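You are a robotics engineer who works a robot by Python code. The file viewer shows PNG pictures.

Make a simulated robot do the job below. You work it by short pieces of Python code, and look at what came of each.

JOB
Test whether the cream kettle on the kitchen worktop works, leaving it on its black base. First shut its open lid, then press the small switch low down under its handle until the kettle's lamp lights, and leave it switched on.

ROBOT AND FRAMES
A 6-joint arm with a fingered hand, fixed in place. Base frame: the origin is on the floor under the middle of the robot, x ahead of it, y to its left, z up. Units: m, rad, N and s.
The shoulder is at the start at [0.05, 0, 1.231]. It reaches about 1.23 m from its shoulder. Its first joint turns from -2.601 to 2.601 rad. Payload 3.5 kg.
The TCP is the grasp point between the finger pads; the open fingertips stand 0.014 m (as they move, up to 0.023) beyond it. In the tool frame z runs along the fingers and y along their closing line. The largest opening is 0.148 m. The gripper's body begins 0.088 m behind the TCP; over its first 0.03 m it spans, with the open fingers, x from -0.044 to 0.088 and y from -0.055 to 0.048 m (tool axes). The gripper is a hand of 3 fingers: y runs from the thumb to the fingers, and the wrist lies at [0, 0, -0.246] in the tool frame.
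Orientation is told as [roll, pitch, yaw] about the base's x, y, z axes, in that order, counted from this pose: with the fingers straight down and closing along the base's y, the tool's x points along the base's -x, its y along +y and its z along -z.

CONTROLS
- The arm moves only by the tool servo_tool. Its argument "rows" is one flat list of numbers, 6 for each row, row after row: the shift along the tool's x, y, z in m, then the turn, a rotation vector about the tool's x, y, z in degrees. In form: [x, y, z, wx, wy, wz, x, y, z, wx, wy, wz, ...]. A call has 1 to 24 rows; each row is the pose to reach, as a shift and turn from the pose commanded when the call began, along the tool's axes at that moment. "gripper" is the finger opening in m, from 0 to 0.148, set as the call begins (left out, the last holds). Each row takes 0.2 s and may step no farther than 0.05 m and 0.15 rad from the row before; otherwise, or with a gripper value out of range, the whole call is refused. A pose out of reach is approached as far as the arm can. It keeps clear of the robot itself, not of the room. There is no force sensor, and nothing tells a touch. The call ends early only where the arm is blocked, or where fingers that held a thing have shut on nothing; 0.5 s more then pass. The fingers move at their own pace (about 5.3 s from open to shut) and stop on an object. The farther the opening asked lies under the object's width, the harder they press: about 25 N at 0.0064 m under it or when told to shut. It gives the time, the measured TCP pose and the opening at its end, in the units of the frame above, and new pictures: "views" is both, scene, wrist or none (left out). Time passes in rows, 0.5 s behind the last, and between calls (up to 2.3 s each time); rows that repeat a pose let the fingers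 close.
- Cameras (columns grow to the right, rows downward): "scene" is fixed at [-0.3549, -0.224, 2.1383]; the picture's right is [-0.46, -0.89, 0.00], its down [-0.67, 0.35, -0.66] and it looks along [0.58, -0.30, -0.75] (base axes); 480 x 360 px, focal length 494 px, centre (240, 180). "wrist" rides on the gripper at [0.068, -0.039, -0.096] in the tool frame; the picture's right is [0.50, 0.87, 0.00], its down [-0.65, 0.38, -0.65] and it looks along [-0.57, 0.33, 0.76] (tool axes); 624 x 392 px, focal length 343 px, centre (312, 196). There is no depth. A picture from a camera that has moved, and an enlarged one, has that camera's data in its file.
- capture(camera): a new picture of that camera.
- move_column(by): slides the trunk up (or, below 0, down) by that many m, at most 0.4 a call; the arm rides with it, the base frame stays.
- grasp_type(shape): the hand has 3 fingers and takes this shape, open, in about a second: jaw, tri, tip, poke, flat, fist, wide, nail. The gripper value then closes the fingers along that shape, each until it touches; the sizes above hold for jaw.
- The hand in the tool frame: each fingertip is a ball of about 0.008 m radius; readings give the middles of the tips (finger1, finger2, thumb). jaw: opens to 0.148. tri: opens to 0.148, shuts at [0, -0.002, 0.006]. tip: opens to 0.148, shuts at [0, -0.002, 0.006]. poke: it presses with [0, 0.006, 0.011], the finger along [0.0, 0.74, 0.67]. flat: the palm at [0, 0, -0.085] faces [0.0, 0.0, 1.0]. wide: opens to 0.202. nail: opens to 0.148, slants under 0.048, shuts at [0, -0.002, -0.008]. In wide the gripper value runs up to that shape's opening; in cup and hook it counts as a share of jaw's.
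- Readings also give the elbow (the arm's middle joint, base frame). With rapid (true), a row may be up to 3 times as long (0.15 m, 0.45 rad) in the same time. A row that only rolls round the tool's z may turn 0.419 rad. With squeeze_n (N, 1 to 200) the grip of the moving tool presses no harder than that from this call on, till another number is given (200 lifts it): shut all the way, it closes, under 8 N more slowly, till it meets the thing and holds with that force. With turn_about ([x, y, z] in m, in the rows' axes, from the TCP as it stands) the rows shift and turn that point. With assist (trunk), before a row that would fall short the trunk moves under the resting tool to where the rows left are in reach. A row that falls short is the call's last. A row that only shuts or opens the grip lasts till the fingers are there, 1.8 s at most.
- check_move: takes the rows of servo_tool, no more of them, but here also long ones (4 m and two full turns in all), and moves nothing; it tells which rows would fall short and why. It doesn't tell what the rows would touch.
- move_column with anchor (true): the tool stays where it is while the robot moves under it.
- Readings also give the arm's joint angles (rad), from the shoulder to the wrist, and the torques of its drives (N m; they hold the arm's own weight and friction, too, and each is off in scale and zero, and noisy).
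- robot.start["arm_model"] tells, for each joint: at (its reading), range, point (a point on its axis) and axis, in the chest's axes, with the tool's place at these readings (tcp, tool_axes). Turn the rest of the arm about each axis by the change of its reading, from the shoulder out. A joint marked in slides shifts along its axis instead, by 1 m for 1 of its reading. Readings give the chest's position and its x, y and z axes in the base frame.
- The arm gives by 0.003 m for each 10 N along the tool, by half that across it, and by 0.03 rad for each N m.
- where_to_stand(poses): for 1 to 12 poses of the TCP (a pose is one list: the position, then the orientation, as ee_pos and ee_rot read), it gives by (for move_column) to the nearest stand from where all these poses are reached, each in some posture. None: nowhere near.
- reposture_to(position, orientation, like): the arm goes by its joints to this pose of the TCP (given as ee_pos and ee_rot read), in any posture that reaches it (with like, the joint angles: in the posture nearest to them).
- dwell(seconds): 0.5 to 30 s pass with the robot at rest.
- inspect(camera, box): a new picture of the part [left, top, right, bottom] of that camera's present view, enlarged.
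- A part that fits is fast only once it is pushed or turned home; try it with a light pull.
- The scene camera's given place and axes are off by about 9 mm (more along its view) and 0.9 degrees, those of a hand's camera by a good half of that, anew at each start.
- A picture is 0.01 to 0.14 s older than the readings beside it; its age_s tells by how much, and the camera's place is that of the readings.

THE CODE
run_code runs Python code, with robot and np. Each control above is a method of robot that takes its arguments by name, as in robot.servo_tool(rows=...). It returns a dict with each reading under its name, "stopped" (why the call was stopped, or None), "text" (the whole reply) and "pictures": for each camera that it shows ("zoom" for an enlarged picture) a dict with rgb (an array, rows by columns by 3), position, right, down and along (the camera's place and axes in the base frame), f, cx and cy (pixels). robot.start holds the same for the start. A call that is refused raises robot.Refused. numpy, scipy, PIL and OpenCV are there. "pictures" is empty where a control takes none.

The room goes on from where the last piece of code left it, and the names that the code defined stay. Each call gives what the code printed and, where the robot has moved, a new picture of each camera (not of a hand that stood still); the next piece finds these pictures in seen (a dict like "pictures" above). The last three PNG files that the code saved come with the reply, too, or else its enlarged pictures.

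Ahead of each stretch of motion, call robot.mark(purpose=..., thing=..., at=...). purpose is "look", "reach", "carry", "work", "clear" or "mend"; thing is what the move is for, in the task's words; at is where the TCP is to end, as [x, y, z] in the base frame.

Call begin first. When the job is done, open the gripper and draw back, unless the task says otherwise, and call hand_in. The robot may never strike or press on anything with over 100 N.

Request:
begin()

```text
The code runs in /workdir/runs/start0.
time: 0.0
ee_pos: [0.8425, -0.2587, 0.9858]
ee_rot: [0.0, 0.0, 0.001]
finger_gap: 0.148
shape: jaw
fingertips: [[0.0707, 0.0414, 0.0064], [-0.0707, 0.0419, 0.0058], [-0.0003, -0.0823, 0.0066]]
joint angles: [0.316, 0.0, 0.182, 0.211, 0.0, -1.571, -1.887]
joint torques: [0.07, 0.04, -0.05, 0.22, -0.02, -0.01, 0.0]
elbow: [0.7474, -0.2296, 1.2294]
trunk travel left (down, up): [-0.746, 0.224]
chest position: [0.0005, -0.0001, 1.2306]
chest axes: [[1.0, 0.0, 0.0], [0.0, 1.0, 0.0], [0.0, 0.0, 1.0]]
at 0 s; pictures: scene, wrist
```

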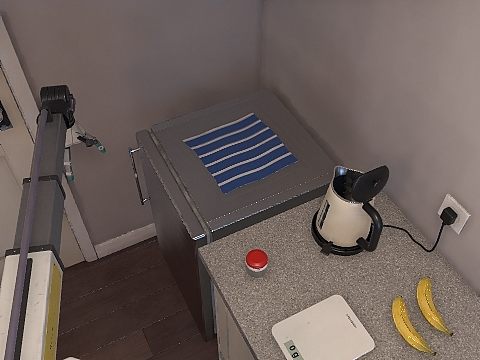

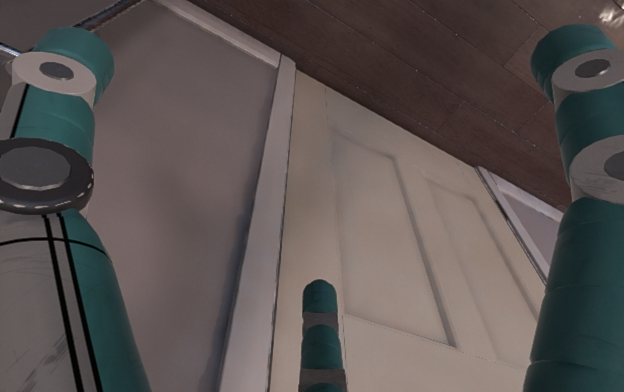

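```python
import json
s=robot.start
for k,v in s.items():
    if k not in('pictures','text'): print(k,v)
for c,p in s['pictures'].items():
    print(c,{k:v for k,v in p.items() if k!='rgb'})
z=robot.inspect(camera='scene',box=[295,150,415,270])
print({k:v for k,v in z['pictures']['zoom'].items() if k!='rgb'}, z['pictures']['zoom']['rgb'].shape)
z2=robot.inspect(camera='scene',box=[0,60,200,260])
```

```text
stopped None
time 0.0
ee_pos [0.8425, -0.2587, 0.9858]
ee_rot [0.0, 0.0, 0.001]
finger_gap 0.148
shape jaw
fingertips [[0.0707, 0.0414, 0.0064], [-0.0707, 0.0419, 0.0058], [-0.0003, -0.0823, 0.0066]]
joint angles [0.316, 0.0, 0.182, 0.211, 0.0, -1.571, -1.887]
joint torques [0.07, 0.04, -0.05, 0.22, -0.02, -0.01, 0.0]
elbow [0.7474, -0.2296, 1.2294]
trunk travel left (down, up) [-0.746, 0.224]
chest position [0.0005, -0.0001, 1.2306]
chest axes [[1.0, 0.0, 0.0], [0.0, 1.0, 0.0], [0.0, 0.0, 1.0]]
arm_model {'at': [0.31608, 0.0, 0.18169, 0.21188, 0.00017, -1.57027, -1.88688], 'range': [[-2.56563, 2.56563], [0.0, 0.0], [0.0, 0.27925], [0.0, 0.27925], [-2.86234, 2.86234], [-2.00713, 2.00713], [-3.00197, 3.00197]], 'point': [[0.05, 0.0, -0.1099], [0.05, 0.0, 0.0001], [0.5268, -0.1559, 0.0001], [0.7472, -0.228, 0.0001], [0.7472, -0.228, 0.0001], [0.8422, -0.2591, 0.0001], [0.8423, -0.2591, -0.0649]], 'axis': [[0.0, 0.0, -1.0], [0.0, 0.0, 0.0], [0.9505, -0.3108, 0.0], [0.9505, -0.3108, 0.0], [0.9505, -0.3108, 0.0], [-0.3108, -0.9505, -0.0003], [0.0006, 0.0001, -1.0]], 'slides': [False, False, True, True, False, False, False], 'tcp': [0.8424, -0.2591, -0.2456], 'tool_axes': [[-1.0, 0.0, -0.0006], [0.0, 1.0, 0.0001], [0.0006, 0.0001, -1.0]]}
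scene {'position': array([-0.3549, -0.224 ,  2.1383]), 'right': array([-0.4589, -0.8885,  0.    ]), 'down': array([-0.6699,  0.346 , -0.6569]), 'along': array([ 0.5836, -0.3014, -0.754 ]), 'f': 494.5, 'cx': 240.0, 'cy': 180.0, 'age_s': 0.073}
wrist {'position': array([ 0.7736, -0.2967,  1.0826]), 'right': array([-4.995e-01,  8.663e-01, -1.000e-04]), 'down': array([0.6547, 0.3776, 0.6548]), 'along': array([ 0.5674,  0.3271, -0.7558]), 'f': 342.6, 'cx': 312.0, 'cy': 196.0, 'age_s': 0.042}
{'position': array([-0.3549, -0.224 ,  2.1383]), 'right': array([-0.4589, -0.8885,  0.    ]), 'down': array([-0.6699,  0.346 , -0.6569]), 'along': array([ 0.5836, -0.3014, -0.754 ]), 'f': 1483.6, 'cx': -105.0, 'cy': 90.0, 'age_s': 0.073} (360, 480, 3)
at 0 s; pictures: 002_zoom.png, 003_zoom.png
```

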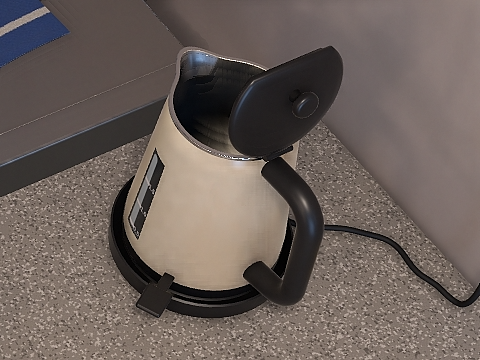

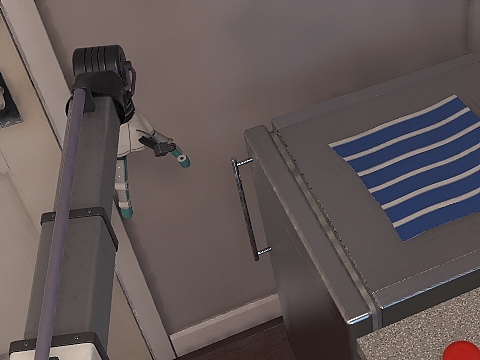

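```python
from PIL import Image
def zoom(cam,box,name,scale=2):
    z=robot.inspect(camera=cam,box=box)['pictures']['zoom']
    im=Image.fromarray(z['rgb']); im=im.resize((im.width*scale,im.height*scale),Image.LANCZOS); im.save(name)
    print(name,z['f'],z['cx'],z['cy'],z['rgb'].shape)
    return z
za=zoom('scene',[320,155,400,215],'a.png')
zb=zoom('scene',[305,205,385,265],'b.png')
zc=zoom('scene',[180,135,480,360],'c.png')
```

```text
a.png 2967.3 -480.0 150.0 (360, 480, 3)
b.png 2967.3 -390.0 -150.0 (360, 480, 3)
c.png 791.3 96.0 72.0 (360, 480, 3)
at 0 s; pictures: a.png, b.png, c.png
```

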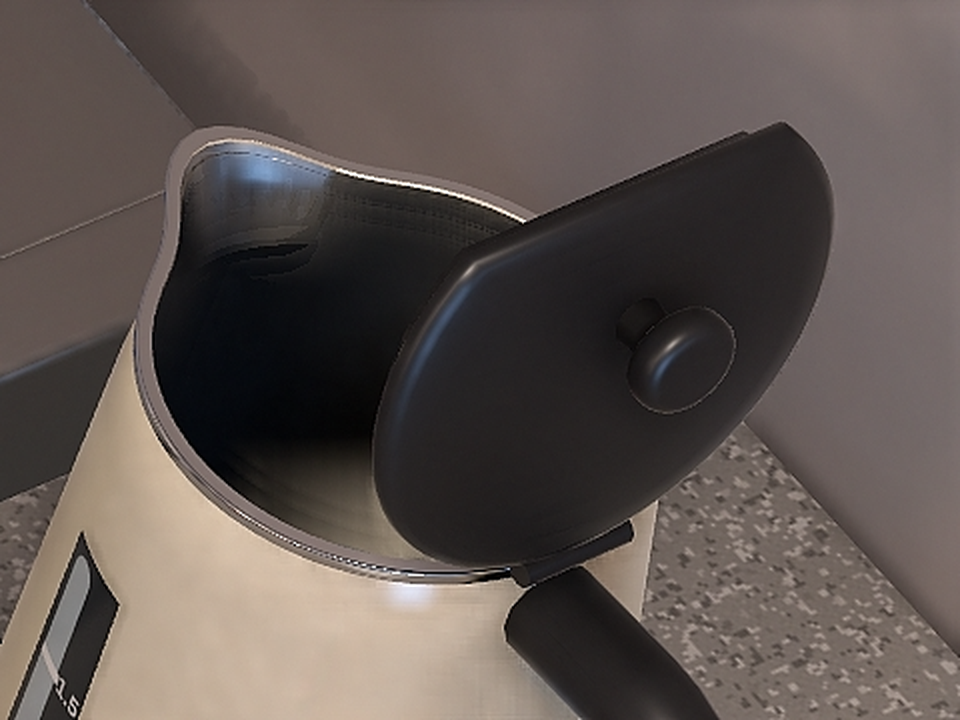

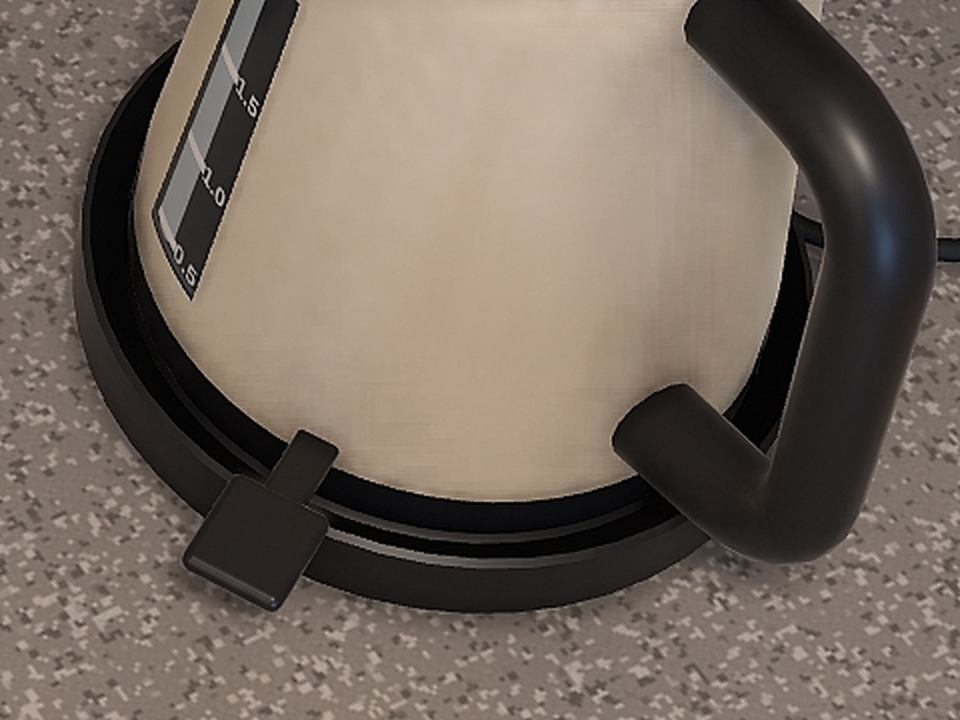

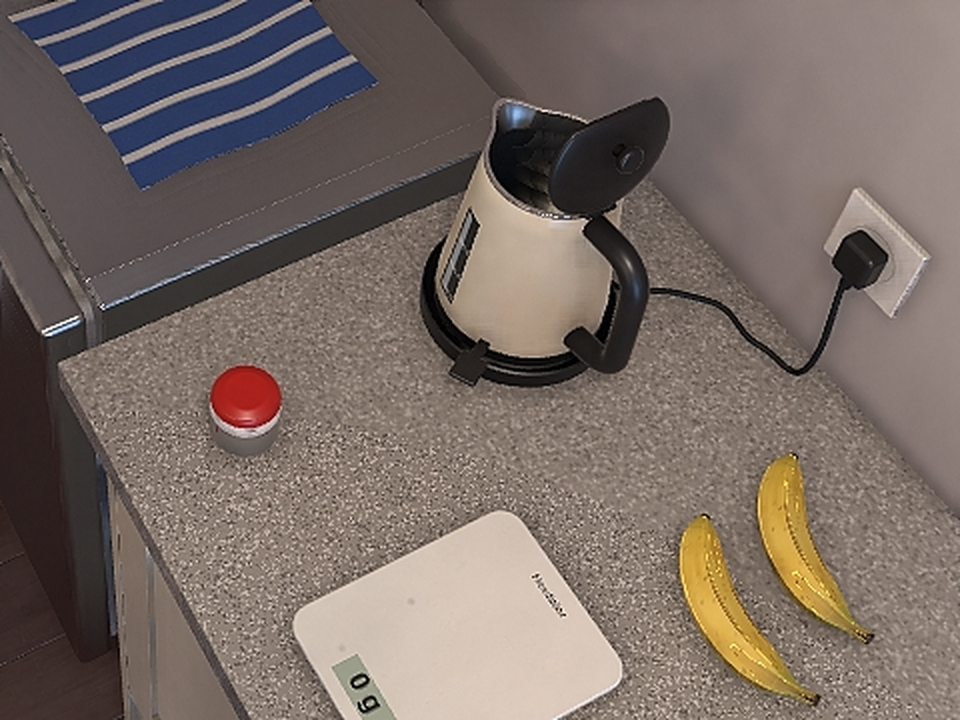

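```python
from scipy.spatial.transform import Rotation as Rot
np.set_printoptions(precision=4,suppress=True)
def ray(p,u,v):
    d=np.array(p['along'])+np.array(p['right'])*(u-p['cx'])/p['f']+np.array(p['down'])*(v-p['cy'])/p['f']
    return np.array(p['position']),d/np.linalg.norm(d)
def atz(p,u,v,z):
    o,d=ray(p,u,v); return o+d*(z-o[2])/d[2]
def proj(p,X):
    X=np.atleast_2d(X)-p['position']; zz=X@p['along']
    return np.c_[p['cx']+p['f']*(X@p['right'])/zz,p['cy']+p['f']*(X@p['down'])/zz]
S=s['pictures']['scene']
for H in (0.8,0.85,0.9):
    print('H',H)
    for n,(u,v) in dict(corner=(60,364),front=(250,718),back=(650,180),back2=(958,515),jar=(246,430),sc1=(505,508),sc2=(292,612),sc3=(627,675)).items():
        print(n,atz(zc,u/2,v/2,H))
    print('switch',atz(zb,256/2,535/2,H+0.04))
    print('hinge',atz(za,575/2,553/2,H+0.21),'spout',atz(za,205/2,132/2,H+0.21))
# floor points
print('floor',atz(zc,88/2,662/2,0),atz(S,97,259,0),atz(S,156,235,0))
print(proj(S,[[0.8425,-0.2587,0.9858],[0.8425,-0.2587,1.23]]))
```

```text
H 0.8
corner [ 0.4822 -0.5077  0.8   ]
front [ 0.0818 -0.5052  0.8   ]
back [ 0.4032 -1.1824  0.8   ]
back2 [-0.0536 -1.1825  0.8   ]
jar [ 0.3304 -0.6368  0.8   ]
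sc1 [ 0.146  -0.8118  0.8   ]
sc2 [ 0.1482 -0.5842  0.8   ]
sc3 [-0.0353 -0.8139  0.8   ]
switch [ 0.2728 -0.8495  0.84  ]
hinge [ 0.2747 -0.9692  1.01  ] spout [ 0.4314 -0.9691  1.01  ]
H 0.85
corner [ 0.4509 -0.4971  0.85  ]
front [ 0.0655 -0.4947  0.85  ]
back [ 0.3748 -1.1466  0.85  ]
back2 [-0.0648 -1.1467  0.85  ]
jar [ 0.3048 -0.6214  0.85  ]
sc1 [ 0.1273 -0.7899  0.85  ]
sc2 [ 0.1294 -0.5707  0.85  ]
sc3 [-0.0472 -0.7919  0.85  ]
switch [ 0.2486 -0.8255  0.89  ]
hinge [ 0.2468 -0.9361  1.06  ] spout [ 0.3965 -0.936   1.06  ]
H 0.9
corner [ 0.4197 -0.4865  0.9   ]
front [ 0.0492 -0.4842  0.9   ]
back [ 0.3465 -1.1108  0.9   ]
back2 [-0.0761 -1.1109  0.9   ]
jar [ 0.2792 -0.606   0.9   ]
sc1 [ 0.1086 -0.7679  0.9   ]
sc2 [ 0.1106 -0.5573  0.9   ]
sc3 [-0.0592 -0.7699  0.9   ]
switch [ 0.2245 -0.8014  0.94  ]
hinge [ 0.2189 -0.9031  1.11  ] spout [ 0.3617 -0.903   1.11  ]
floor [ 0.5156 -0.5103  0.    ] [ 1.1619 -0.1971  0.    ] [ 1.1629 -0.5135  0.    ]
[[ 77.4935 162.1196]
 [ 56.0306 102.8582]]
at 0 s; pictures: none, as the robot has not moved
```

```python
zd=zoom('scene',[200,0,360,120],'d.png')
ze=zoom('scene',[160,225,340,360],'e.png')
for uv in [(262,10),(260,85)]:
    o,d=ray(S,*uv)
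    for X in (1.162,1.18): print(o+d*(X-o[0])/d[0])
from scipy.optimize import least_squares
def circ(P):
    f=lambda q:np.hypot(P[:,0]-q[0],P[:,1]-q[1])-q[2]
    r=least_squares(f,[P[:,0].mean(),P[:,1].mean(),0.08]); return r.x,np.abs(r.fun).max()
H=0.88
bb=[(75,300),(85,365),(120,435),(170,497),(330,585),(400,605),(480,612),(560,605),(640,582),(700,548)]
print('base bottom',circ(np.array([atz(zb,u/2,v/2,H) for u,v in bb])))
kb=[(134,225),(142,275),(175,340),(230,405),(280,440),(360,481),(430,497),(500,502),(570,495),(630,476),(730,405),(765,335)]
for h in (0.02,0.03,0.04): print('body bottom',h,circ(np.array([atz(zb,u/2,v/2,H+h) for u,v in kb])))
rim=[(135,330),(140,385),(170,450),(230,515),(300,558),(370,580),(440,585),(500,578),(530,212),(470,185)]
for h in (0.18,0.19,0.2,0.21,0.22): print('rim',h,circ(np.array([atz(za,u/2,v/2,H+h) for u,v in rim])))
```

```text
d.png 1483.6 120.0 540.0 (360, 480, 3)
e.png 1318.8 213.3 -120.0 (360, 480, 3)
[ 1.162  -1.1031  1.1286]
[ 1.18   -1.1136  1.1166]
[ 1.162  -1.1069  0.7656]
[ 1.18   -1.1174  0.7493]
base bottom (array([ 0.2911, -0.9097,  0.0928]), np.float64(0.0012625616629595715))
body bottom 0.02 (array([ 0.2967, -0.9161,  0.0814]), np.float64(0.0005105238890102531))
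body bottom 0.03 (array([ 0.2914, -0.9105,  0.0807]), np.float64(0.0005064011086299003))
body bottom 0.04 (array([ 0.2862, -0.9049,  0.08  ]), np.float64(0.0005022783282755128))
rim 0.18 (array([ 0.3097, -0.9339,  0.0645]), np.float64(0.0010360901747717977))
rim 0.19 (array([ 0.3036, -0.9273,  0.0639]), np.float64(0.0010264816225041135))
rim 0.2 (array([ 0.2974, -0.9207,  0.0633]), np.float64(0.0010168730707269258))
rim 0.21 (array([ 0.2912, -0.9142,  0.0627]), np.float64(0.0010072645184502765))
rim 0.22 (array([ 0.2851, -0.9076,  0.0621]), np.float64(0.0009976559667699142))
at 0 s; pictures: d.png, e.png
```

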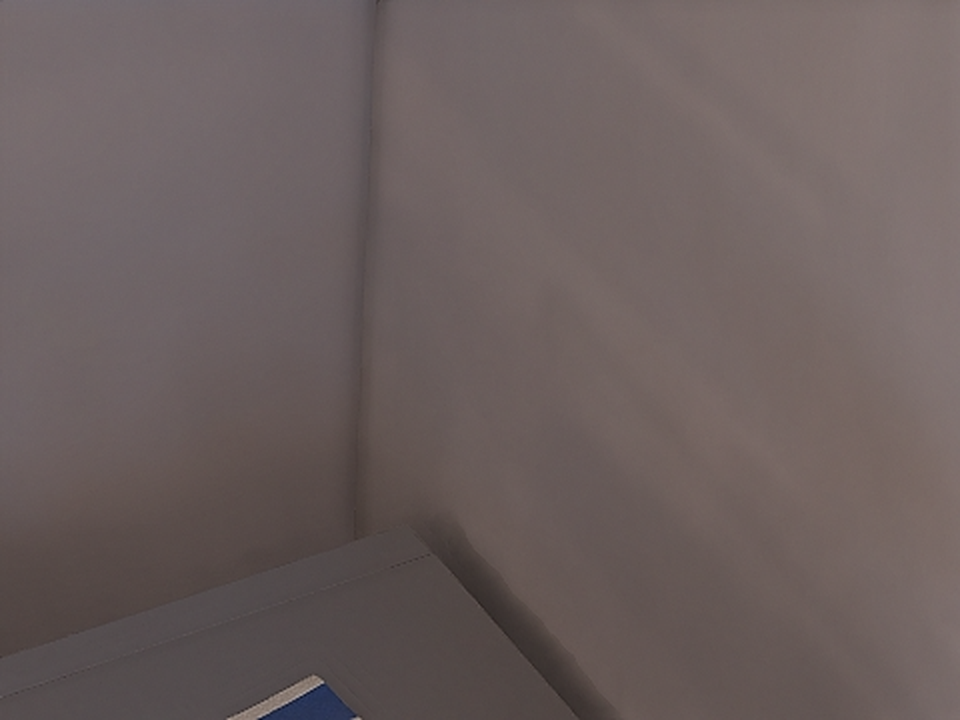

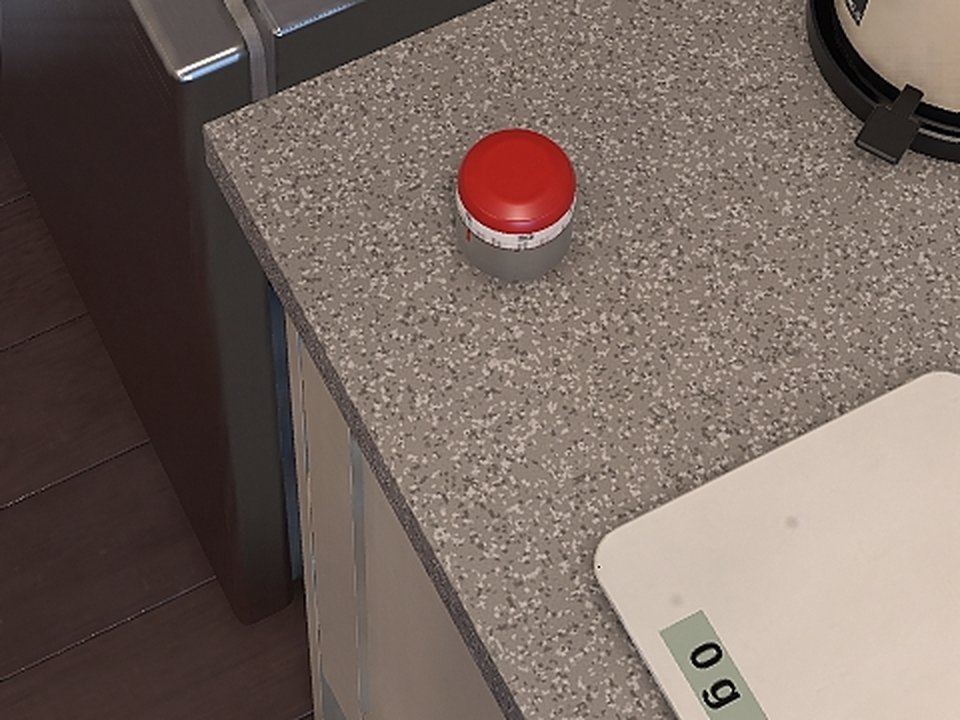

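```python
def aty(p,u,v,y):
    o,d=ray(p,u,v); return o+d*(y-o[1])/d[1]
print('lid top mid',aty(za,628/2,192/2,-0.90),'hinge',aty(za,575/2,553/2,-0.90),'knob top',aty(za,686/2,362/2,-0.90),'knob foot',aty(za,637/2,320/2,-0.90))
robot.mark(purpose='reach',thing='kettle lid',at=[0.17,-0.87,1.2])
r=robot.grasp_type(shape='poke'); print(r['text'])
z2=zoom('scene',[40,100,130,190],'a.png')
```

```text
lid top mid [ 0.2313 -0.9     1.2186] hinge [ 0.2162 -0.9     1.1147] knob top [ 0.2032 -0.9     1.1932] knob foot [ 0.219  -0.9     1.1905]
time: 1.6
ee_pos: [0.8425, -0.2587, 0.9858]
ee_rot: [0.0, 0.0, 0.001]
finger_gap: 0.0001
shape: poke
fingertips: [[0.0152, 0.0096, -0.0303], [-0.0143, 0.007, -0.0305], [-0.0002, 0.0028, 0.0051]]
joint angles: [0.316, 0.0, 0.182, 0.211, 0.0, -1.571, -1.887]
joint torques: [0.06, 0.01, -0.05, -0.16, -0.01, 0.01, 0.01]
elbow: [0.7474, -0.2296, 1.2294]
trunk travel left (down, up): [-0.746, 0.224]
chest position: [0.0005, -0.0001, 1.2306]
chest axes: [[1.0, 0.0, 0.0], [0.0, 1.0, 0.0], [0.0, 0.0, 1.0]]
a.png 1978.2 860.0 320.0 (360, 480, 3)
at 2 s; pictures: scene, wrist, a.png
```

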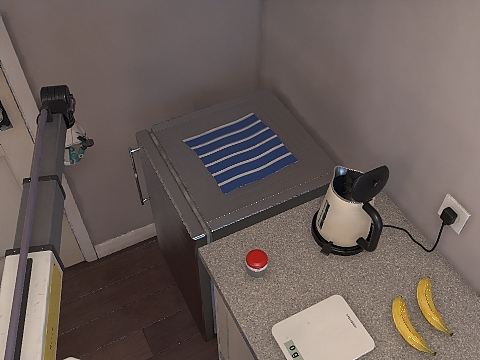

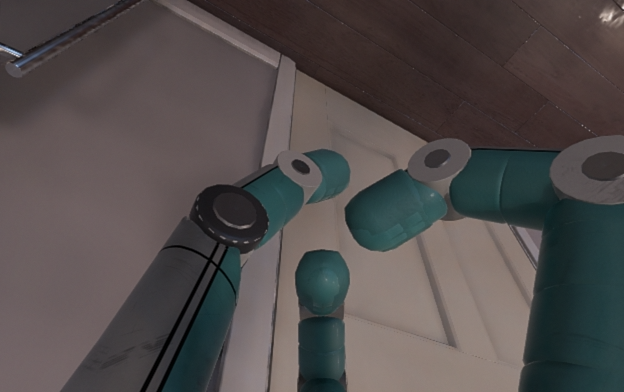

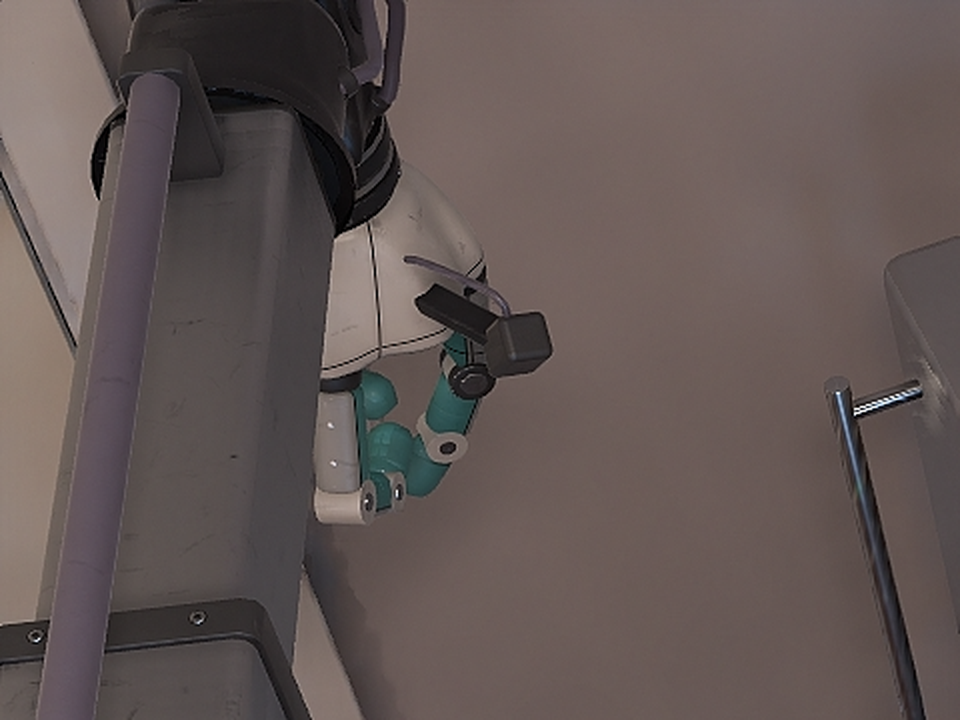

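```python
R0=np.diag([-1.,1,-1])
def RofE(e): return Rot.from_euler('xyz',e).as_matrix()@R0
def EofR(R): return Rot.from_matrix(R@R0.T).as_euler('xyz')
W=seen['wrist']; Pc=np.array(r['ee_pos']); Rc=RofE(r['ee_rot'])
def inplane(u,v,n):
    o,d=ray(W,u,v); o=Rc.T@(o-Pc); d=Rc.T@d; n=np.array(n); t=-(o@n)/(d@n); return o+d*t,t
for uv in [(232,212),(300,168),(328,172)]: print('thumb',inplane(*uv,[1,0,0]))
for uv in [(590,180),(432,175),(375,220)]: print('f1',inplane(*uv,[-0.5,0.866,0]))
def orient(zdir,yaw):
    z=np.array(zdir,float); z/=np.linalg.norm(z)
    ax=np.cross([0,0,-1],z); a=np.arccos(-z[2])
    T=Rot.from_rotvec(ax/ max(np.linalg.norm(ax),1e-9)*a).as_matrix()
    return T@Rot.from_euler('z',yaw,degrees=True).as_matrix()@R0
def rows_for(poses,P,R):
    out=[]
    for p,Rk in poses:
        out+=list(R.T@(np.array(p)-P))+list(np.degrees(Rot.from_matrix(R.T@Rk).as_rotvec()))
    return [float(x) for x in out]
from scipy.spatial.transform import Slerp
def bez(ctrl,Ra,Rb,n,ease=True):
    ctrl=np.array(ctrl,float)
    def B(t):
        c=ctrl.copy()
        while len(c)>1: c=c[:-1]*(1-t)+c[1:]*t
        return c[0]
    ts=np.linspace(0,1,400); pts=np.array([B(t) for t in ts]); L=np.r_[0,np.cumsum(np.linalg.norm(np.diff(pts,axis=0),axis=1))]
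    w=np.ones(n)
    if ease and n>=5: w[[0,-1]]=0.4; w[[1,-2]]=0.8
    ss=np.cumsum(w)/w.sum(); sl=Slerp([0,1],Rot.from_matrix([Ra,Rb]))
    return [(B(np.interp(x*L[-1],L,ts)),sl(min(x,1)).as_matrix()) for x in ss]
def steps(poses,P,R):
    pp=[(P,R)]+poses
    return max(np.linalg.norm(b[0]-a[0]) for a,b in zip(pp,pp[1:])),max(Rot.from_matrix(a[1].T@b[1]).magnitude() for a,b in zip(pp,pp[1:]))
R1=orient([0.3,-0.45,-0.84],-35)
path=bez([Pc,[0.68,-0.38,1.16],[0.3,-0.5,1.2],[0.18,-0.69,1.2]],Rc,R1,20)
print(steps(path,Pc,Rc))
print(robot.check_move(rows=rows_for(path,Pc,Rc))['text'])
def wcam(P,R):
    return dict(position=P+R@(Rc0.T@(W0['position']-Pc0)),right=R@Rc0.T@W0['right'],down=R@Rc0.T@W0['down'],along=R@Rc0.T@W0['along'],f=W0['f'],cx=312,cy=196)
W0,Pc0,Rc0=W,Pc.copy(),Rc.copy()
print(proj(wcam(*path[-1]),[[0.2313,-0.9,1.2186],[0.216,-0.9,1.115],[0.2245,-0.80,0.94],[0.36,-0.9,1.11]]))
```

```text
thumb (array([ 0.    , -0.0243, -0.0268]), np.float64(0.09916161688035076))
thumb (array([ 0.    , -0.0035,  0.0082]), np.float64(0.1302064168203163))
thumb (array([0.    , 0.0092, 0.0141]), np.float64(0.13879848877797085))
f1 (array([ 0.0595,  0.0343, -0.0406]), np.float64(0.09201091348800657))
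f1 (array([ 0.0351,  0.0203, -0.0205]), np.float64(0.10176502962995174))
f1 (array([ 0.0191,  0.011 , -0.029 ]), np.float64(0.09737771158196426))
(np.float64(0.045674831432975536), 0.045186513557519126)
would fall short: row 1, 2, 3, 4, 5, 6, 7, 8, 9, 10, 11, 12, 13, 14, 15, 16, 17, 18, 19, 20 (row 1: the arm can't take that pose from this posture; short by 0.018 m and 0.017 rad; no clear posture reaches the last pose from here; with assist the robot looks for a place from which the rows are in reach)
fingertips at the last pose, as now bent (base frame): [[0.165, -0.662, 1.215], [0.186, -0.676, 1.231], [0.183, -0.69, 1.194]]
[[ 33.9196 161.2789]
 [119.5721  45.8573]
 [331.0136 -52.1653]
 [203.1527 156.0607]]
at 2 s; pictures: scene, wrist
```

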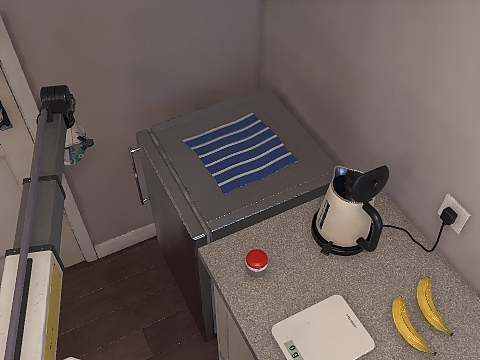

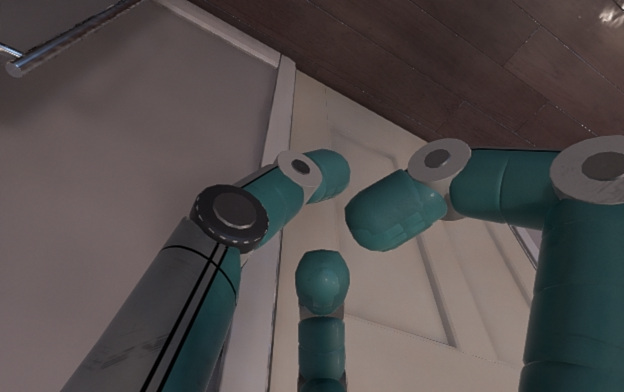

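```python
for name,d in dict(up1=[0,0,.01],up4=[0,0,.04],up10=[0,0,.1],dn1=[0,0,-.01],dn4=[0,0,-.04],dn20=[0,0,-.2],x=[-.05,0,0],y=[0,-.05,0],xy=[-.5,-.3,0]).items():
    c=robot.check_move(rows=rows_for([(Pc+d,Rc)],Pc,Rc)); print(name,c['text'].split('\n')[0])
print({k:v for k,v in c.items() if k!='text'})
Wr=Pc-0.246*Rc[:,2]
c=robot.check_move(rows=rows_for([(Wr+0.246*Rk[:,2],Rk) for _,Rk in path],Pc,Rc)); print(c['text'])
print(robot.where_to_stand(poses=[[float(x) for x in list(path[-1][0])+list(EofR(R1))]])['text'])
```

```text
up1 would fall short: row 1 (row 1: the arm can't take that pose from this posture; short by 0.01 m and 0.0 rad; no clear posture reaches the last pose from here; with assist the robot looks for a place from which the rows are in reach)
up4 would fall short: row 1 (row 1: the arm can't take that pose from this posture; short by 0.041 m and 0.0 rad; no clear posture reaches the last pose from here; with assist the robot looks for a place from which the rows are in reach)
up10 would fall short: row 1 (row 1: the arm can't take that pose from this posture; short by 0.101 m and 0.0 rad; the last pose is in reach with the trunk moved by 0.1 m; with assist the robot looks for a place from which the rows are in reach)
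dn1 would fall short: row 1 (row 1: the arm can't take that pose from this posture; short by 0.01 m and 0.0 rad; no clear posture reaches the last pose from here; with assist the robot looks for a place from which the rows are in reach)
dn4 would fall short: row 1 (row 1: the arm can't take that pose from this posture; short by 0.039 m and 0.0 rad; no clear posture reaches the last pose from here; with assist the robot looks for a place from which the rows are in reach)
dn20 would fall short: row 1 (row 1: the arm can't take that pose from this posture; short by 0.199 m and 0.0 rad; the last pose is in reach with the trunk moved by -0.2 m; with assist the robot looks for a place from which the rows are in reach)
x every row is in reach
y every row is in reach
xy every row is in reach
{'stopped': None, 'every row is in reach': '', 'fingertips at the last pose, as now bent (base frame)': [[0.327, -0.55, 1.015], [0.357, -0.551, 1.016], [0.342, -0.556, 0.98]], 'pictures': {}}
every row is in reach
fingertips at the last pose, as now bent (base frame): [[0.902, -0.343, 1.041], [0.923, -0.357, 1.057], [0.919, -0.37, 1.02]]
by: None
at 2 s; pictures: scene, wrist
```

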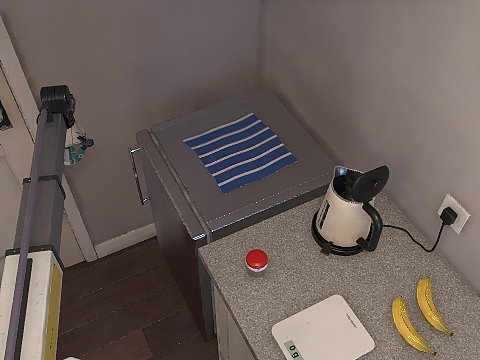

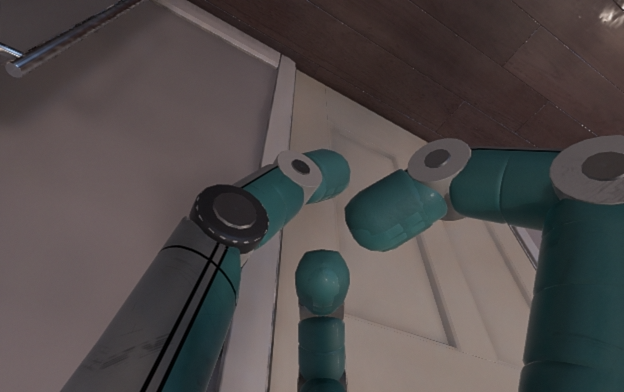

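```python
LW=0.2456
def wpath(ctrl_xy,Ra,Rb,n,Zw,ease=True):
    ps=bez([[c[0],c[1],0] for c in ctrl_xy],Ra,Rb,n,ease)
    return [(np.array([p[0],p[1],Zw+LW*Rk[2,2]]),Rk) for p,Rk in ps]
K=[[0.2313,-0.9,1.2186],[0.216,-0.9,1.115],[0.2245,-0.80,0.94],[0.36,-0.9,1.11],[0.203,-0.9,1.193]]
for xy,zd_,yw in [((0.2,-0.62),[0.05,-0.1,-1],-85),((0.17,-0.66),[0.1,-0.15,-1],-85),((0.15,-0.68),[0.15,-0.15,-1],-75),((0.2,-0.6),[0.1,-0.2,-1],-80),((0.14,-0.72),[0.15,-0.1,-1],-70)]:
    Rk=orient(zd_,yw); P=np.array([*xy,1.381+LW*Rk[2,2]])
    print(xy,P,proj(wcam(P,Rk),K).round().tolist())
R1=orient([0.1,-0.15,-1],-80)
Zw=Pc[2]-LW*Rc[2,2]
path=wpath([Pc,[0.6,-0.42],[0.3,-0.5],[0.18,-0.65]],Rc,R1,20,Zw)
print(steps(path,Pc,Rc),robot.check_move(rows=rows_for(path,Pc,Rc))['text'])
```

```text
(0.2, -0.62) [ 0.2    -0.62    1.1369] [[126.0, 498.0], [152.0, 348.0], [239.0, 160.0], [285.0, 371.0], [100.0, 451.0]]
(0.17, -0.66) [ 0.17   -0.66    1.1393] [[193.0, 468.0], [202.0, 324.0], [278.0, 132.0], [327.0, 344.0], [164.0, 425.0]]
(0.15, -0.68) [ 0.15   -0.68    1.1407] [[175.0, 454.0], [187.0, 307.0], [280.0, 118.0], [305.0, 334.0], [147.0, 410.0]]
(0.2, -0.6) [ 0.2    -0.6     1.1413] [[105.0, 439.0], [131.0, 310.0], [223.0, 136.0], [256.0, 336.0], [81.0, 399.0]]
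(0.14, -0.72) [ 0.14   -0.72    1.1393] [[188.0, 472.0], [198.0, 306.0], [300.0, 110.0], [313.0, 339.0], [158.0, 420.0]]
(np.float64(0.04203463845099264), 0.07645105081557321) would fall short: row 16, 17, 18 (row 16: the arm can't take that pose from this posture; short by 0.033 m and 0.052 rad; another posture of the arm reaches the last pose; with assist the robot looks for a place from which the rows are in reach)
fingertips at the last pose, as now bent (base frame): [[0.183, -0.629, 1.017], [0.187, -0.658, 1.022], [0.183, -0.65, 0.984]]
at 2 s; pictures: scene, wrist
```

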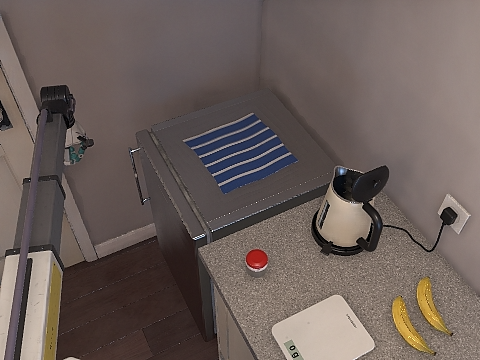

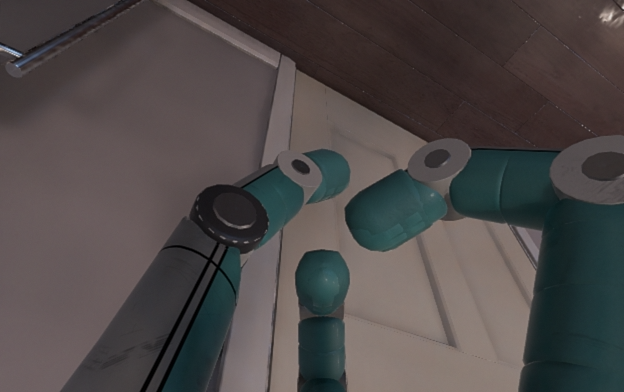

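```python
def wr(P,R):
    w=P-LW*R[:,2]; return np.hypot(w[0]-0.05,w[1])
print([round(wr(*p),3) for p in path])
for xy,zd_,yw in [((0.17,-0.74),[0.35,-0.3,-1],-75),((0.15,-0.74),[0.3,-0.25,-1],-70),((0.16,-0.72),[0.4,-0.35,-1],-75),((0.13,-0.76),[0.5,-0.25,-1],-70)]:
    Rk=orient(zd_,yw); P=np.array([*xy,1.381+LW*Rk[2,2]])
    print(xy,P,wr(P,Rk),proj(wcam(P,Rk),K).round().tolist())
R1=orient([0.35,-0.3,-1],-75)
path=wpath([Pc,[0.65,-0.55],[0.35,-0.68],[0.16,-0.73]],Rc,R1,21,Zw)
print([round(wr(*p),3) for p in path])
print(steps(path,Pc,Rc),robot.check_move(rows=rows_for(path,Pc,Rc))['text'])
```

```text
[np.float64(0.822), np.float64(0.8), np.float64(0.772), np.float64(0.744), np.float64(0.718), np.float64(0.693), np.float64(0.669), np.float64(0.646), np.float64(0.626), np.float64(0.608), np.float64(0.593), np.float64(0.581), np.float64(0.572), np.float64(0.567), np.float64(0.567), np.float64(0.572), np.float64(0.581), np.float64(0.597), np.float64(0.613), np.float64(0.623)]
(0.17, -0.74) [ 0.17  -0.74   1.158] 0.6743923420075973 [[212.0, 364.0], [206.0, 220.0], [297.0, -4.0], [328.0, 246.0], [178.0, 324.0]]
(0.15, -0.74) [ 0.15   -0.74    1.1522] 0.6835264603242747 [[210.0, 384.0], [211.0, 239.0], [312.0, 32.0], [322.0, 270.0], [180.0, 342.0]]
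(0.16, -0.72) [ 0.16   -0.72    1.1641] 0.6445150290328012 [[213.0, 340.0], [206.0, 211.0], [289.0, -4.0], [320.0, 233.0], [182.0, 305.0]]
(0.13, -0.76) [ 0.13   -0.76    1.1666] 0.7069287198238211 [[257.0, 338.0], [236.0, 206.0], [312.0, -15.0], [334.0, 225.0], [226.0, 304.0]]
[np.float64(0.827), np.float64(0.813), np.float64(0.797), np.float64(0.781), np.float64(0.765), np.float64(0.751), np.float64(0.737), np.float64(0.724), np.float64(0.711), np.float64(0.7), np.float64(0.691), np.float64(0.682), np.float64(0.674), np.float64(0.668), np.float64(0.664), np.float64(0.661), np.float64(0.659), np.float64(0.659), np.float64(0.66), np.float64(0.663), np.float64(0.664)]
(np.float64(0.04374003422215705), 0.07058497281396764) would fall short: row 16, 17, 18 (row 16: the arm can't take that pose from this posture; short by 0.035 m and 0.052 rad; another posture of the arm reaches the last pose; with assist the robot looks for a place from which the rows are in reach)
fingertips at the last pose, as now bent (base frame): [[0.155, -0.705, 1.032], [0.16, -0.733, 1.043], [0.164, -0.73, 1.004]]
at 2 s; pictures: scene, wrist
```

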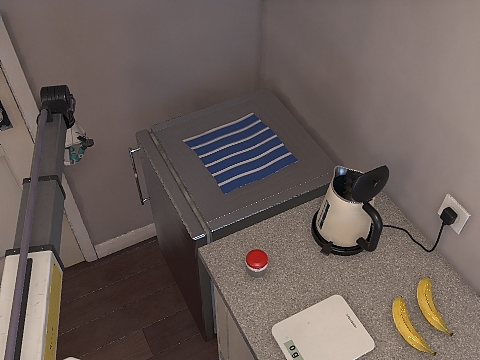

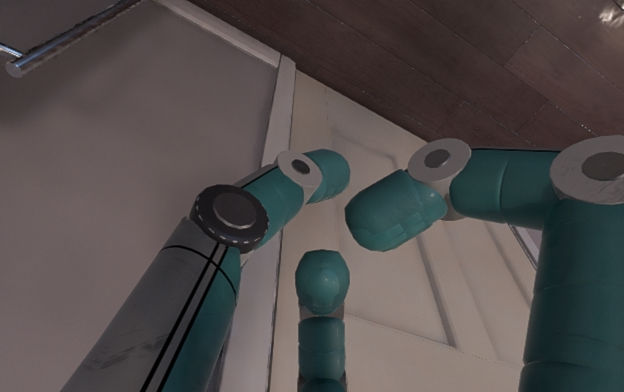

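```python
M=s['arm_model']
def fk(q,Zc):
    R=np.eye(3); t=np.zeros(3)
    for i in range(7):
        a=np.array(M['axis'][i],float); dq=q[i]-M['at'][i]
        if not a.any(): continue
        a/=np.linalg.norm(a)
        if M['slides'][i]: t=t+R@a*dq
        else:
            Ri=Rot.from_rotvec(a*dq).as_matrix(); p=np.array(M['point'][i]); t=t+R@(p-Ri@p); R=R@Ri
    return R@M['tcp']+t+[0,0,Zc], R@np.array(M['tool_axes']).T
def ik(P,R,q0=None):
    x0=np.array([0.9,0.15,0,-1.4,-1.8,1.3])
    def f(x):
        p,Rr=fk([x[0],0,x[1],x[1],*x[2:5]],x[5]); return np.r_[p-P,Rot.from_matrix(Rr.T@R).as_rotvec()]
    return least_squares(f,x0).x
for i,p in enumerate(path): print(i+1,ik(*p))
for i in range(13,21): print(i+1,robot.check_move(rows=rows_for([path[i]],Pc,Rc))['text'].split('\n')[0])
for a in (0.7,0.8,0.85,0.9,0.95,1.0,1.1,1.2,1.3):
    Rz=Rot.from_euler('z',-a).as_matrix(); sh=np.array([0.05,0,0])
    print(a+0.316,robot.check_move(rows=rows_for([(sh+Rz@(Pc-sh),Rz@Rc)],Pc,Rc))['text'].split('\n')[0])
```

```text
1 [ 0.3365  0.1934  0.0024 -1.5616 -1.8818  1.2314]
2 [ 0.3792  0.1866  0.008  -1.5433 -1.8714  1.2314]
3 [ 0.4335  0.1784  0.0158 -1.5207 -1.8596  1.2314]
4 [ 0.489   0.1704  0.0246 -1.4985 -1.8491  1.2314]
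5 [ 0.5458  0.1627  0.0346 -1.4769 -1.8401  1.2314]
6 [ 0.6038  0.1553  0.0457 -1.4558 -1.8325  1.2314]
7 [ 0.6631  0.1483  0.058  -1.4354 -1.8263  1.2314]
8 [ 0.7236  0.1418  0.0716 -1.4159 -1.8216  1.2314]
9 [ 0.7853  0.1357  0.0865 -1.3973 -1.8184  1.2314]
10 [ 0.8482  0.1302  0.1027 -1.3798 -1.8165  1.2314]
11 [ 0.9122  0.1253  0.1201 -1.3634 -1.8158  1.2314]
12 [ 0.9771  0.1209  0.1388 -1.3483 -1.8163  1.2314]
13 [ 1.0428  0.1172  0.1587 -1.3346 -1.8177  1.2314]
14 [ 1.1092  0.1142  0.1796 -1.3223 -1.8199  1.2314]
15 [ 1.1761  0.112   0.2015 -1.3115 -1.8225  1.2314]
16 [ 1.2432  0.1104  0.2241 -1.3022 -1.8253  1.2314]
17 [ 1.3103  0.1096  0.2473 -1.2945 -1.828   1.2314]
18 [ 1.3772  0.1096  0.2709 -1.2882 -1.8303  1.2314]
19 [ 1.4437  0.1102  0.2947 -1.2833 -1.8318  1.2314]
20 [ 1.4965  0.1113  0.3138 -1.2804 -1.8324  1.2314]
21 [ 1.5227  0.1119  0.3233 -1.2793 -1.8324  1.2314]
14 would fall short: row 1 (row 1: the arm can't take that pose from this posture; short by 0.487 m and 0.785 rad; another posture of the arm reaches the last pose; with assist the robot looks for a place from which the rows are in reach)
15 would fall short: row 1 (row 1: the arm can't take that pose from this posture; short by 0.53 m and 0.873 rad; another posture of the arm reaches the last pose; with assist the robot looks for a place from which the rows are in reach)
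16 would fall short: row 1 (row 1: the arm can't take that pose from this posture; short by 0.584 m and 0.96 rad; another posture of the arm reaches the last pose; with assist the robot looks for a place from which the rows are in reach)
17 would fall short: row 1 (row 1: the arm can't take that pose from this posture; short by 0.634 m and 1.047 rad; another posture of the arm reaches the last pose; with assist the robot looks for a place from which the rows are in reach)
18 would fall short: row 1 (row 1: the arm can't take that pose from this posture; short by 0.677 m and 1.1 rad; another posture of the arm reaches the last pose; with assist the robot looks for a place from which the rows are in reach)
19 would fall short: row 1 (row 1: the arm can't take that pose from this posture; short by 0.719 m and 1.169 rad; another posture of the arm reaches the last pose; with assist the robot looks for a place from which the rows are in reach)
20 would fall short: row 1 (row 1: the arm can't take that pose from this posture; short by 0.753 m and 1.239 rad; another posture of the arm reaches the last pose; with assist the robot looks for a place from which the rows are in reach)
21 would fall short: row 1 (row 1: the arm can't take that pose from this posture; short by 0.768 m and 1.257 rad; another posture of the arm reaches the last pose; with assist the robot looks for a place from which the rows are in reach)
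1.016 every row is in reach
1.116 every row is in reach
1.166 would fall short: row 1 (row 1: the arm can't take that pose from this posture; short by 0.012 m and 0.017 rad; another posture of the arm reaches the last pose; with assist the robot looks for a place from which the rows are in reach)
1.216 would fall short: row 1 (row 1: the arm can't take that pose from this posture; short by 0.06 m and 0.07 rad; another posture of the arm reaches the last pose; with assist the robot looks for a place from which the rows are in reach)
1.266 would fall short: row 1 (row 1: the arm can't take that pose from this posture; short by 0.107 m and 0.14 rad; another posture of the arm reaches the last pose; with assist the robot looks for a place from which the rows are in reach)
1.316 would fall short: row 1 (row 1: the arm can't take that pose from this posture; short by 0.112 m and 0.14 rad; another posture of the arm reaches the last pose; with assist the robot looks for a place from which the rows are in reach)
1.4160000000000001 would fall short: row 1 (row 1: the arm can't take that pose from this posture; short by 0.205 m and 0.262 rad; another posture of the arm reaches the last pose; with assist the robot looks for a place from which the rows are in reach)
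1.516 would fall short: row 1 (row 1: the arm can't take that pose from this posture; short by 0.259 m and 0.332 rad; another posture of the arm reaches the last pose; with assist the robot looks for a place from which the rows are in reach)
1.616 would fall short: row 1 (row 1: the arm can't take that pose from this posture; short by 0.278 m and 0.367 rad; another posture of the arm reaches the last pose; with assist the robot looks for a place from which the rows are in reach)
at 2 s; pictures: scene, wrist
```

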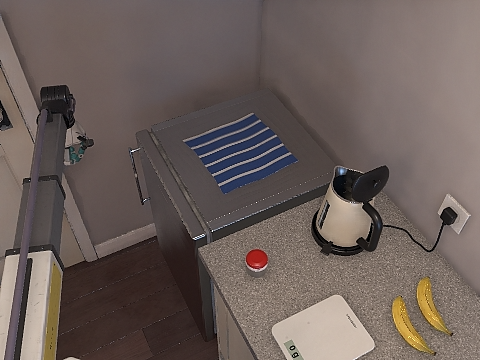

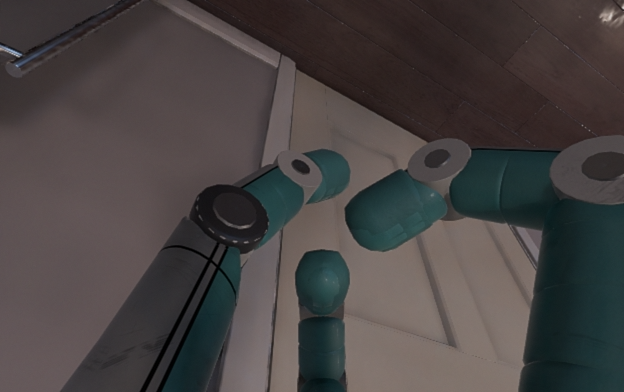

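```python
sh=np.array([0.05,0,0])
def rotpose(a,P=Pc,R=Rc):
    Rz=Rot.from_euler('z',-a).as_matrix(); return (sh+Rz@(P-sh),Rz@R)
for st in (0.058,0.04,-0.058,0.09):
    print(st,robot.check_move(rows=rows_for([rotpose(st*(i+1)) for i in range(24)],Pc,Rc))['text'].split('\n')[0])
# fixed orientation
print('fixR',robot.check_move(rows=rows_for([(rotpose(0.045*(i+1))[0],Rc) for i in range(24)],Pc,Rc))['text'].split('\n')[0])
for n in (18,24):
    p2=wpath([Pc,[0.65,-0.55],[0.35,-0.68],[0.16,-0.73]],Rc,R1,n,Zw)
    print(n,robot.check_move(rows=rows_for(p2,Pc,Rc))['text'].split('\n')[0])
for k in (15,16,17,18,19):
    print(k,robot.check_move(rows=rows_for(path[:k],Pc,Rc))['text'].split('\n')[0])
for dz in (-0.002,-0.001,-0.0005,0.001):
    p2=wpath([Pc,[0.65,-0.55],[0.35,-0.68],[0.16,-0.73]],Rc,R1,21,Zw+dz)
    print(dz,robot.check_move(rows=rows_for(p2,Pc,Rc))['text'].split('\n')[0])
```

```text
0.058 would fall short: row 14, 16, 17, 18, 19, 21 (row 14: the arm can't take that pose from this posture; short by 0.012 m and 0.017 rad; another posture of the arm reaches the last pose; with assist the robot looks for a place from which the rows are in reach)
0.04 would fall short: row 16, 17, 18 (row 16: the arm can't take that pose from this posture; short by 0.024 m and 0.035 rad; another posture of the arm reaches the last pose; with assist the robot looks for a place from which the rows are in reach)
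-0.058 would fall short: row 14, 16, 17, 18, 19, 21 (row 14: the arm can't take that pose from this posture; short by 0.013 m and 0.017 rad; another posture of the arm reaches the last pose; with assist the robot looks for a place from which the rows are in reach)
0.09 would fall short: row 8, 9, 13, 21, 22, 23, 24 (row 8: the arm can't take that pose from this posture; short by 0.027 m and 0.035 rad; no clear posture reaches the last pose from here; with assist the robot looks for a place from which the rows are in reach)
fixR would fall short: row 16, 17, 18 (row 16: the arm can't take that pose from this posture; short by 0.027 m and 0.0 rad; another posture of the arm reaches the last pose; with assist the robot looks for a place from which the rows are in reach)
18 would fall short: row 9 (row 9: the arm can't take that pose from this posture; short by 0.01 m and 0.017 rad; another posture of the arm reaches the last pose; with assist the robot looks for a place from which the rows are in reach)
24 would fall short: row 16, 17, 18 (row 16: the arm can't take that pose from this posture; short by 0.02 m and 0.035 rad; another posture of the arm reaches the last pose; with assist the robot looks for a place from which the rows are in reach)
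15 every row is in reach
16 would fall short: row 16 (row 16: the arm can't take that pose from this posture; short by 0.035 m and 0.052 rad; another posture of the arm reaches the last pose; with assist the robot looks for a place from which the rows are in reach)
17 would fall short: row 16, 17 (row 16: the arm can't take that pose from this posture; short by 0.035 m and 0.052 rad; another posture of the arm reaches the last pose; with assist the robot looks for a place from which the rows are in reach)
18 would fall short: row 16, 17, 18 (row 16: the arm can't take that pose from this posture; short by 0.035 m and 0.052 rad; another posture of the arm reaches the last pose; with assist the robot looks for a place from which the rows are in reach)
19 would fall short: row 16, 17, 18 (row 16: the arm can't take that pose from this posture; short by 0.035 m and 0.052 rad; another posture of the arm reaches the last pose; with assist the robot looks for a place from which the rows are in reach)
-0.002 would fall short: row 5, 6, 7, 8, 9, 10, 11 (row 5: the arm can't take that pose from this posture; short by 0.046 m and 0.07 rad; no clear posture reaches the last pose from here; with assist the robot looks for a place from which the rows are in reach)
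-0.001 would fall short: row 5, 6 (row 5: the arm can't take that pose from this posture; short by 0.012 m and 0.017 rad; another posture of the arm reaches the last pose; with assist the robot looks for a place from which the rows are in reach)
-0.0005 would fall short: row 16 (row 16: the arm can't take that pose from this posture; short by 0.023 m and 0.035 rad; another posture of the arm reaches the last pose; with assist the robot looks for a place from which the rows are in reach)
0.001 would fall short: row 14, 15, 16, 17, 18, 19 (row 14: the arm can't take that pose from this posture; short by 0.021 m and 0.035 rad; another posture of the arm reaches the last pose; with assist the robot looks for a place from which the rows are in reach)
at 2 s; pictures: scene, wrist
```

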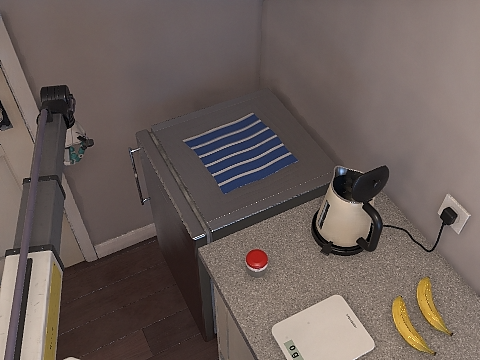

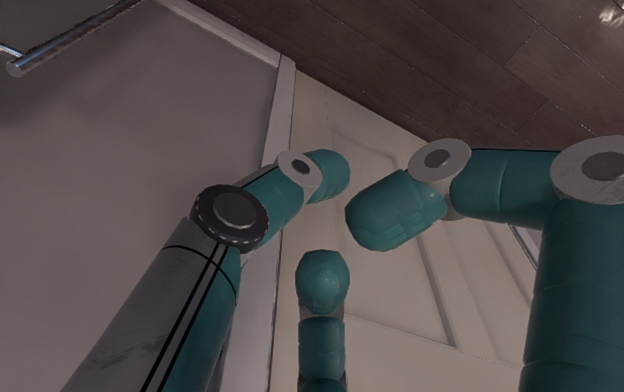

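```python
robot.mark(purpose='reach',thing='kettle lid',at=[0.16,-0.73,1.16])
r=robot.move_column(by=0.15); print(r['text'])
Pc=np.array(r['ee_pos']); Rc=RofE(r['ee_rot'])
Rm=Rot.from_matrix(np.array(M['tool_axes']).T).as_matrix()
for nm,Rx in (('meas',Rc),('model',Rm)):
    Zw=Pc[2]-LW*Rx[2,2]
    path=wpath([Pc,[0.65,-0.55],[0.35,-0.68],[0.16,-0.73]],Rx,R1,21,Zw)
    print(nm,robot.check_move(rows=rows_for(path,Pc,Rx))['text'].split('\n')[0])
```

```text
time: 3.8
ee_pos: [0.8413, -0.2588, 1.1363]
ee_rot: [0.0, 0.0, 0.001]
finger_gap: 0.0001
shape: poke
fingertips: [[0.0171, 0.0092, -0.0335], [-0.0153, 0.0083, -0.0325], [0.0003, 0.0009, 0.0059]]
joint angles: [0.316, 0.0, 0.182, 0.211, 0.0, -1.571, -1.887]
joint torques: [0.18, 0.04, -0.75, 0.13, -0.01, -0.02, 0.0]
elbow: [0.7474, -0.2286, 1.3812]
trunk travel left (down, up): [-0.896, 0.074]
chest position: [0.0001, 0.0002, 1.3801]
chest axes: [[1.0, 0.0, -0.0001], [0.0, 1.0, 0.0], [0.0001, 0.0, 1.0]]
meas would fall short: row 16, 17, 18 (row 16: the arm can't take that pose from this posture; short by 0.035 m and 0.052 rad; another posture of the arm reaches the last pose; with assist the robot looks for a place from which the rows are in reach)
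model would fall short: row 14, 16, 17, 18, 19 (row 14: the arm can't take that pose from this posture; short by 0.011 m and 0.017 rad; another posture of the arm reaches the last pose; with assist the robot looks for a place from which the rows are in reach)
at 4 s; pictures: scene, wrist
```

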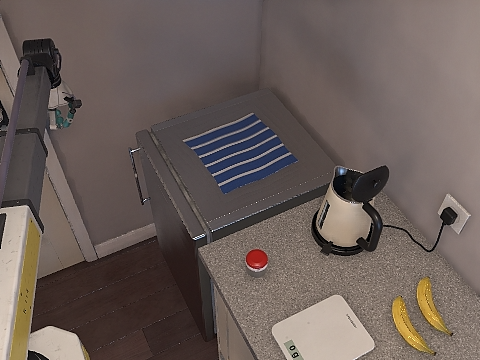

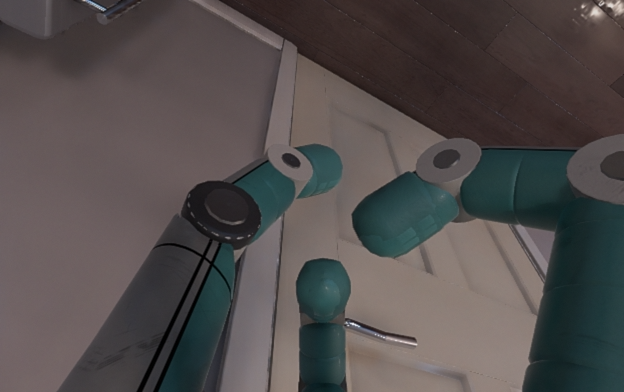

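```python
import time
t0=time.time()
Zw=Pc[2]-LW*Rc[2,2]
for n in (19,20,22):
  for dz in (-0.0008,-0.0004,0,0.0004):
    p2=wpath([Pc,[0.65,-0.55],[0.35,-0.68],[0.16,-0.73]],Rc,R1,n,Zw)
    p2=[(p+[0,0,dz*(i+1)/n],Rk) for i,(p,Rk) in enumerate(p2)]
    print(n,dz,round(steps(p2,Pc,Rc)[0],4),robot.check_move(rows=rows_for(p2,Pc,Rc))['text'].split('\n')[0][:150])
print(time.time()-t0)
# a slow short path of many rows
print(robot.check_move(rows=rows_for([(Pc+[-0.01*(i+1),0,0],Rc) for i in range(24)],Pc,Rc))['text'].split('\n')[0][:150])
print(robot.check_move(rows=rows_for([(Pc+[-0.028*(i+1),-0.02*(i+1),0],Rc) for i in range(24)],Pc,Rc))['text'].split('\n')[0][:150])
```

```text
19 -0.0008 0.0487 would fall short: row 16 (row 16: the arm can't take that pose from this posture; short by 0.026 m and 0.035 rad; another posture of the arm reaches t
19 -0.0004 0.0487 would fall short: row 16 (row 16: the arm can't take that pose from this posture; short by 0.026 m and 0.035 rad; another posture of the arm reaches t
19 0 0.0487 would fall short: row 16, 17, 18 (row 16: the arm can't take that pose from this posture; short by 0.039 m and 0.052 rad; another posture of the arm r
19 0.0004 0.0487 would fall short: row 14, 16, 17, 18, 19 (row 14: the arm can't take that pose from this posture; short by 0.012 m and 0.017 rad; another posture of t
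20 -0.0008 0.0461 would fall short: row 16 (row 16: the arm can't take that pose from this posture; short by 0.024 m and 0.035 rad; another posture of the arm reaches t
20 -0.0004 0.0461 would fall short: row 16 (row 16: the arm can't take that pose from this posture; short by 0.025 m and 0.035 rad; another posture of the arm reaches t
20 0 0.0461 would fall short: row 16, 17, 18 (row 16: the arm can't take that pose from this posture; short by 0.037 m and 0.052 rad; another posture of the arm r
20 0.0004 0.0461 would fall short: row 14, 16, 17, 18, 19 (row 14: the arm can't take that pose from this posture; short by 0.011 m and 0.017 rad; another posture of t
22 -0.0008 0.0415 would fall short: row 16 (row 16: the arm can't take that pose from this posture; short by 0.011 m and 0.017 rad; another posture of the arm reaches t
22 -0.0004 0.0416 would fall short: row 16 (row 16: the arm can't take that pose from this posture; short by 0.022 m and 0.035 rad; another posture of the arm reaches t
22 0 0.0416 would fall short: row 16, 17, 18 (row 16: the arm can't take that pose from this posture; short by 0.022 m and 0.035 rad; another posture of the arm r
22 0.0004 0.0416 would fall short: row 16, 17, 18, 19 (row 16: the arm can't take that pose from this posture; short by 0.033 m and 0.052 rad; another posture of the a
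1.3551785945892334
every row is in reach
would fall short: row 16, 17, 18 (row 16: the arm can't take that pose from this posture; short by 0.024 m and 0.0 rad; another posture of the arm rea
at 4 s; pictures: scene, wrist
```

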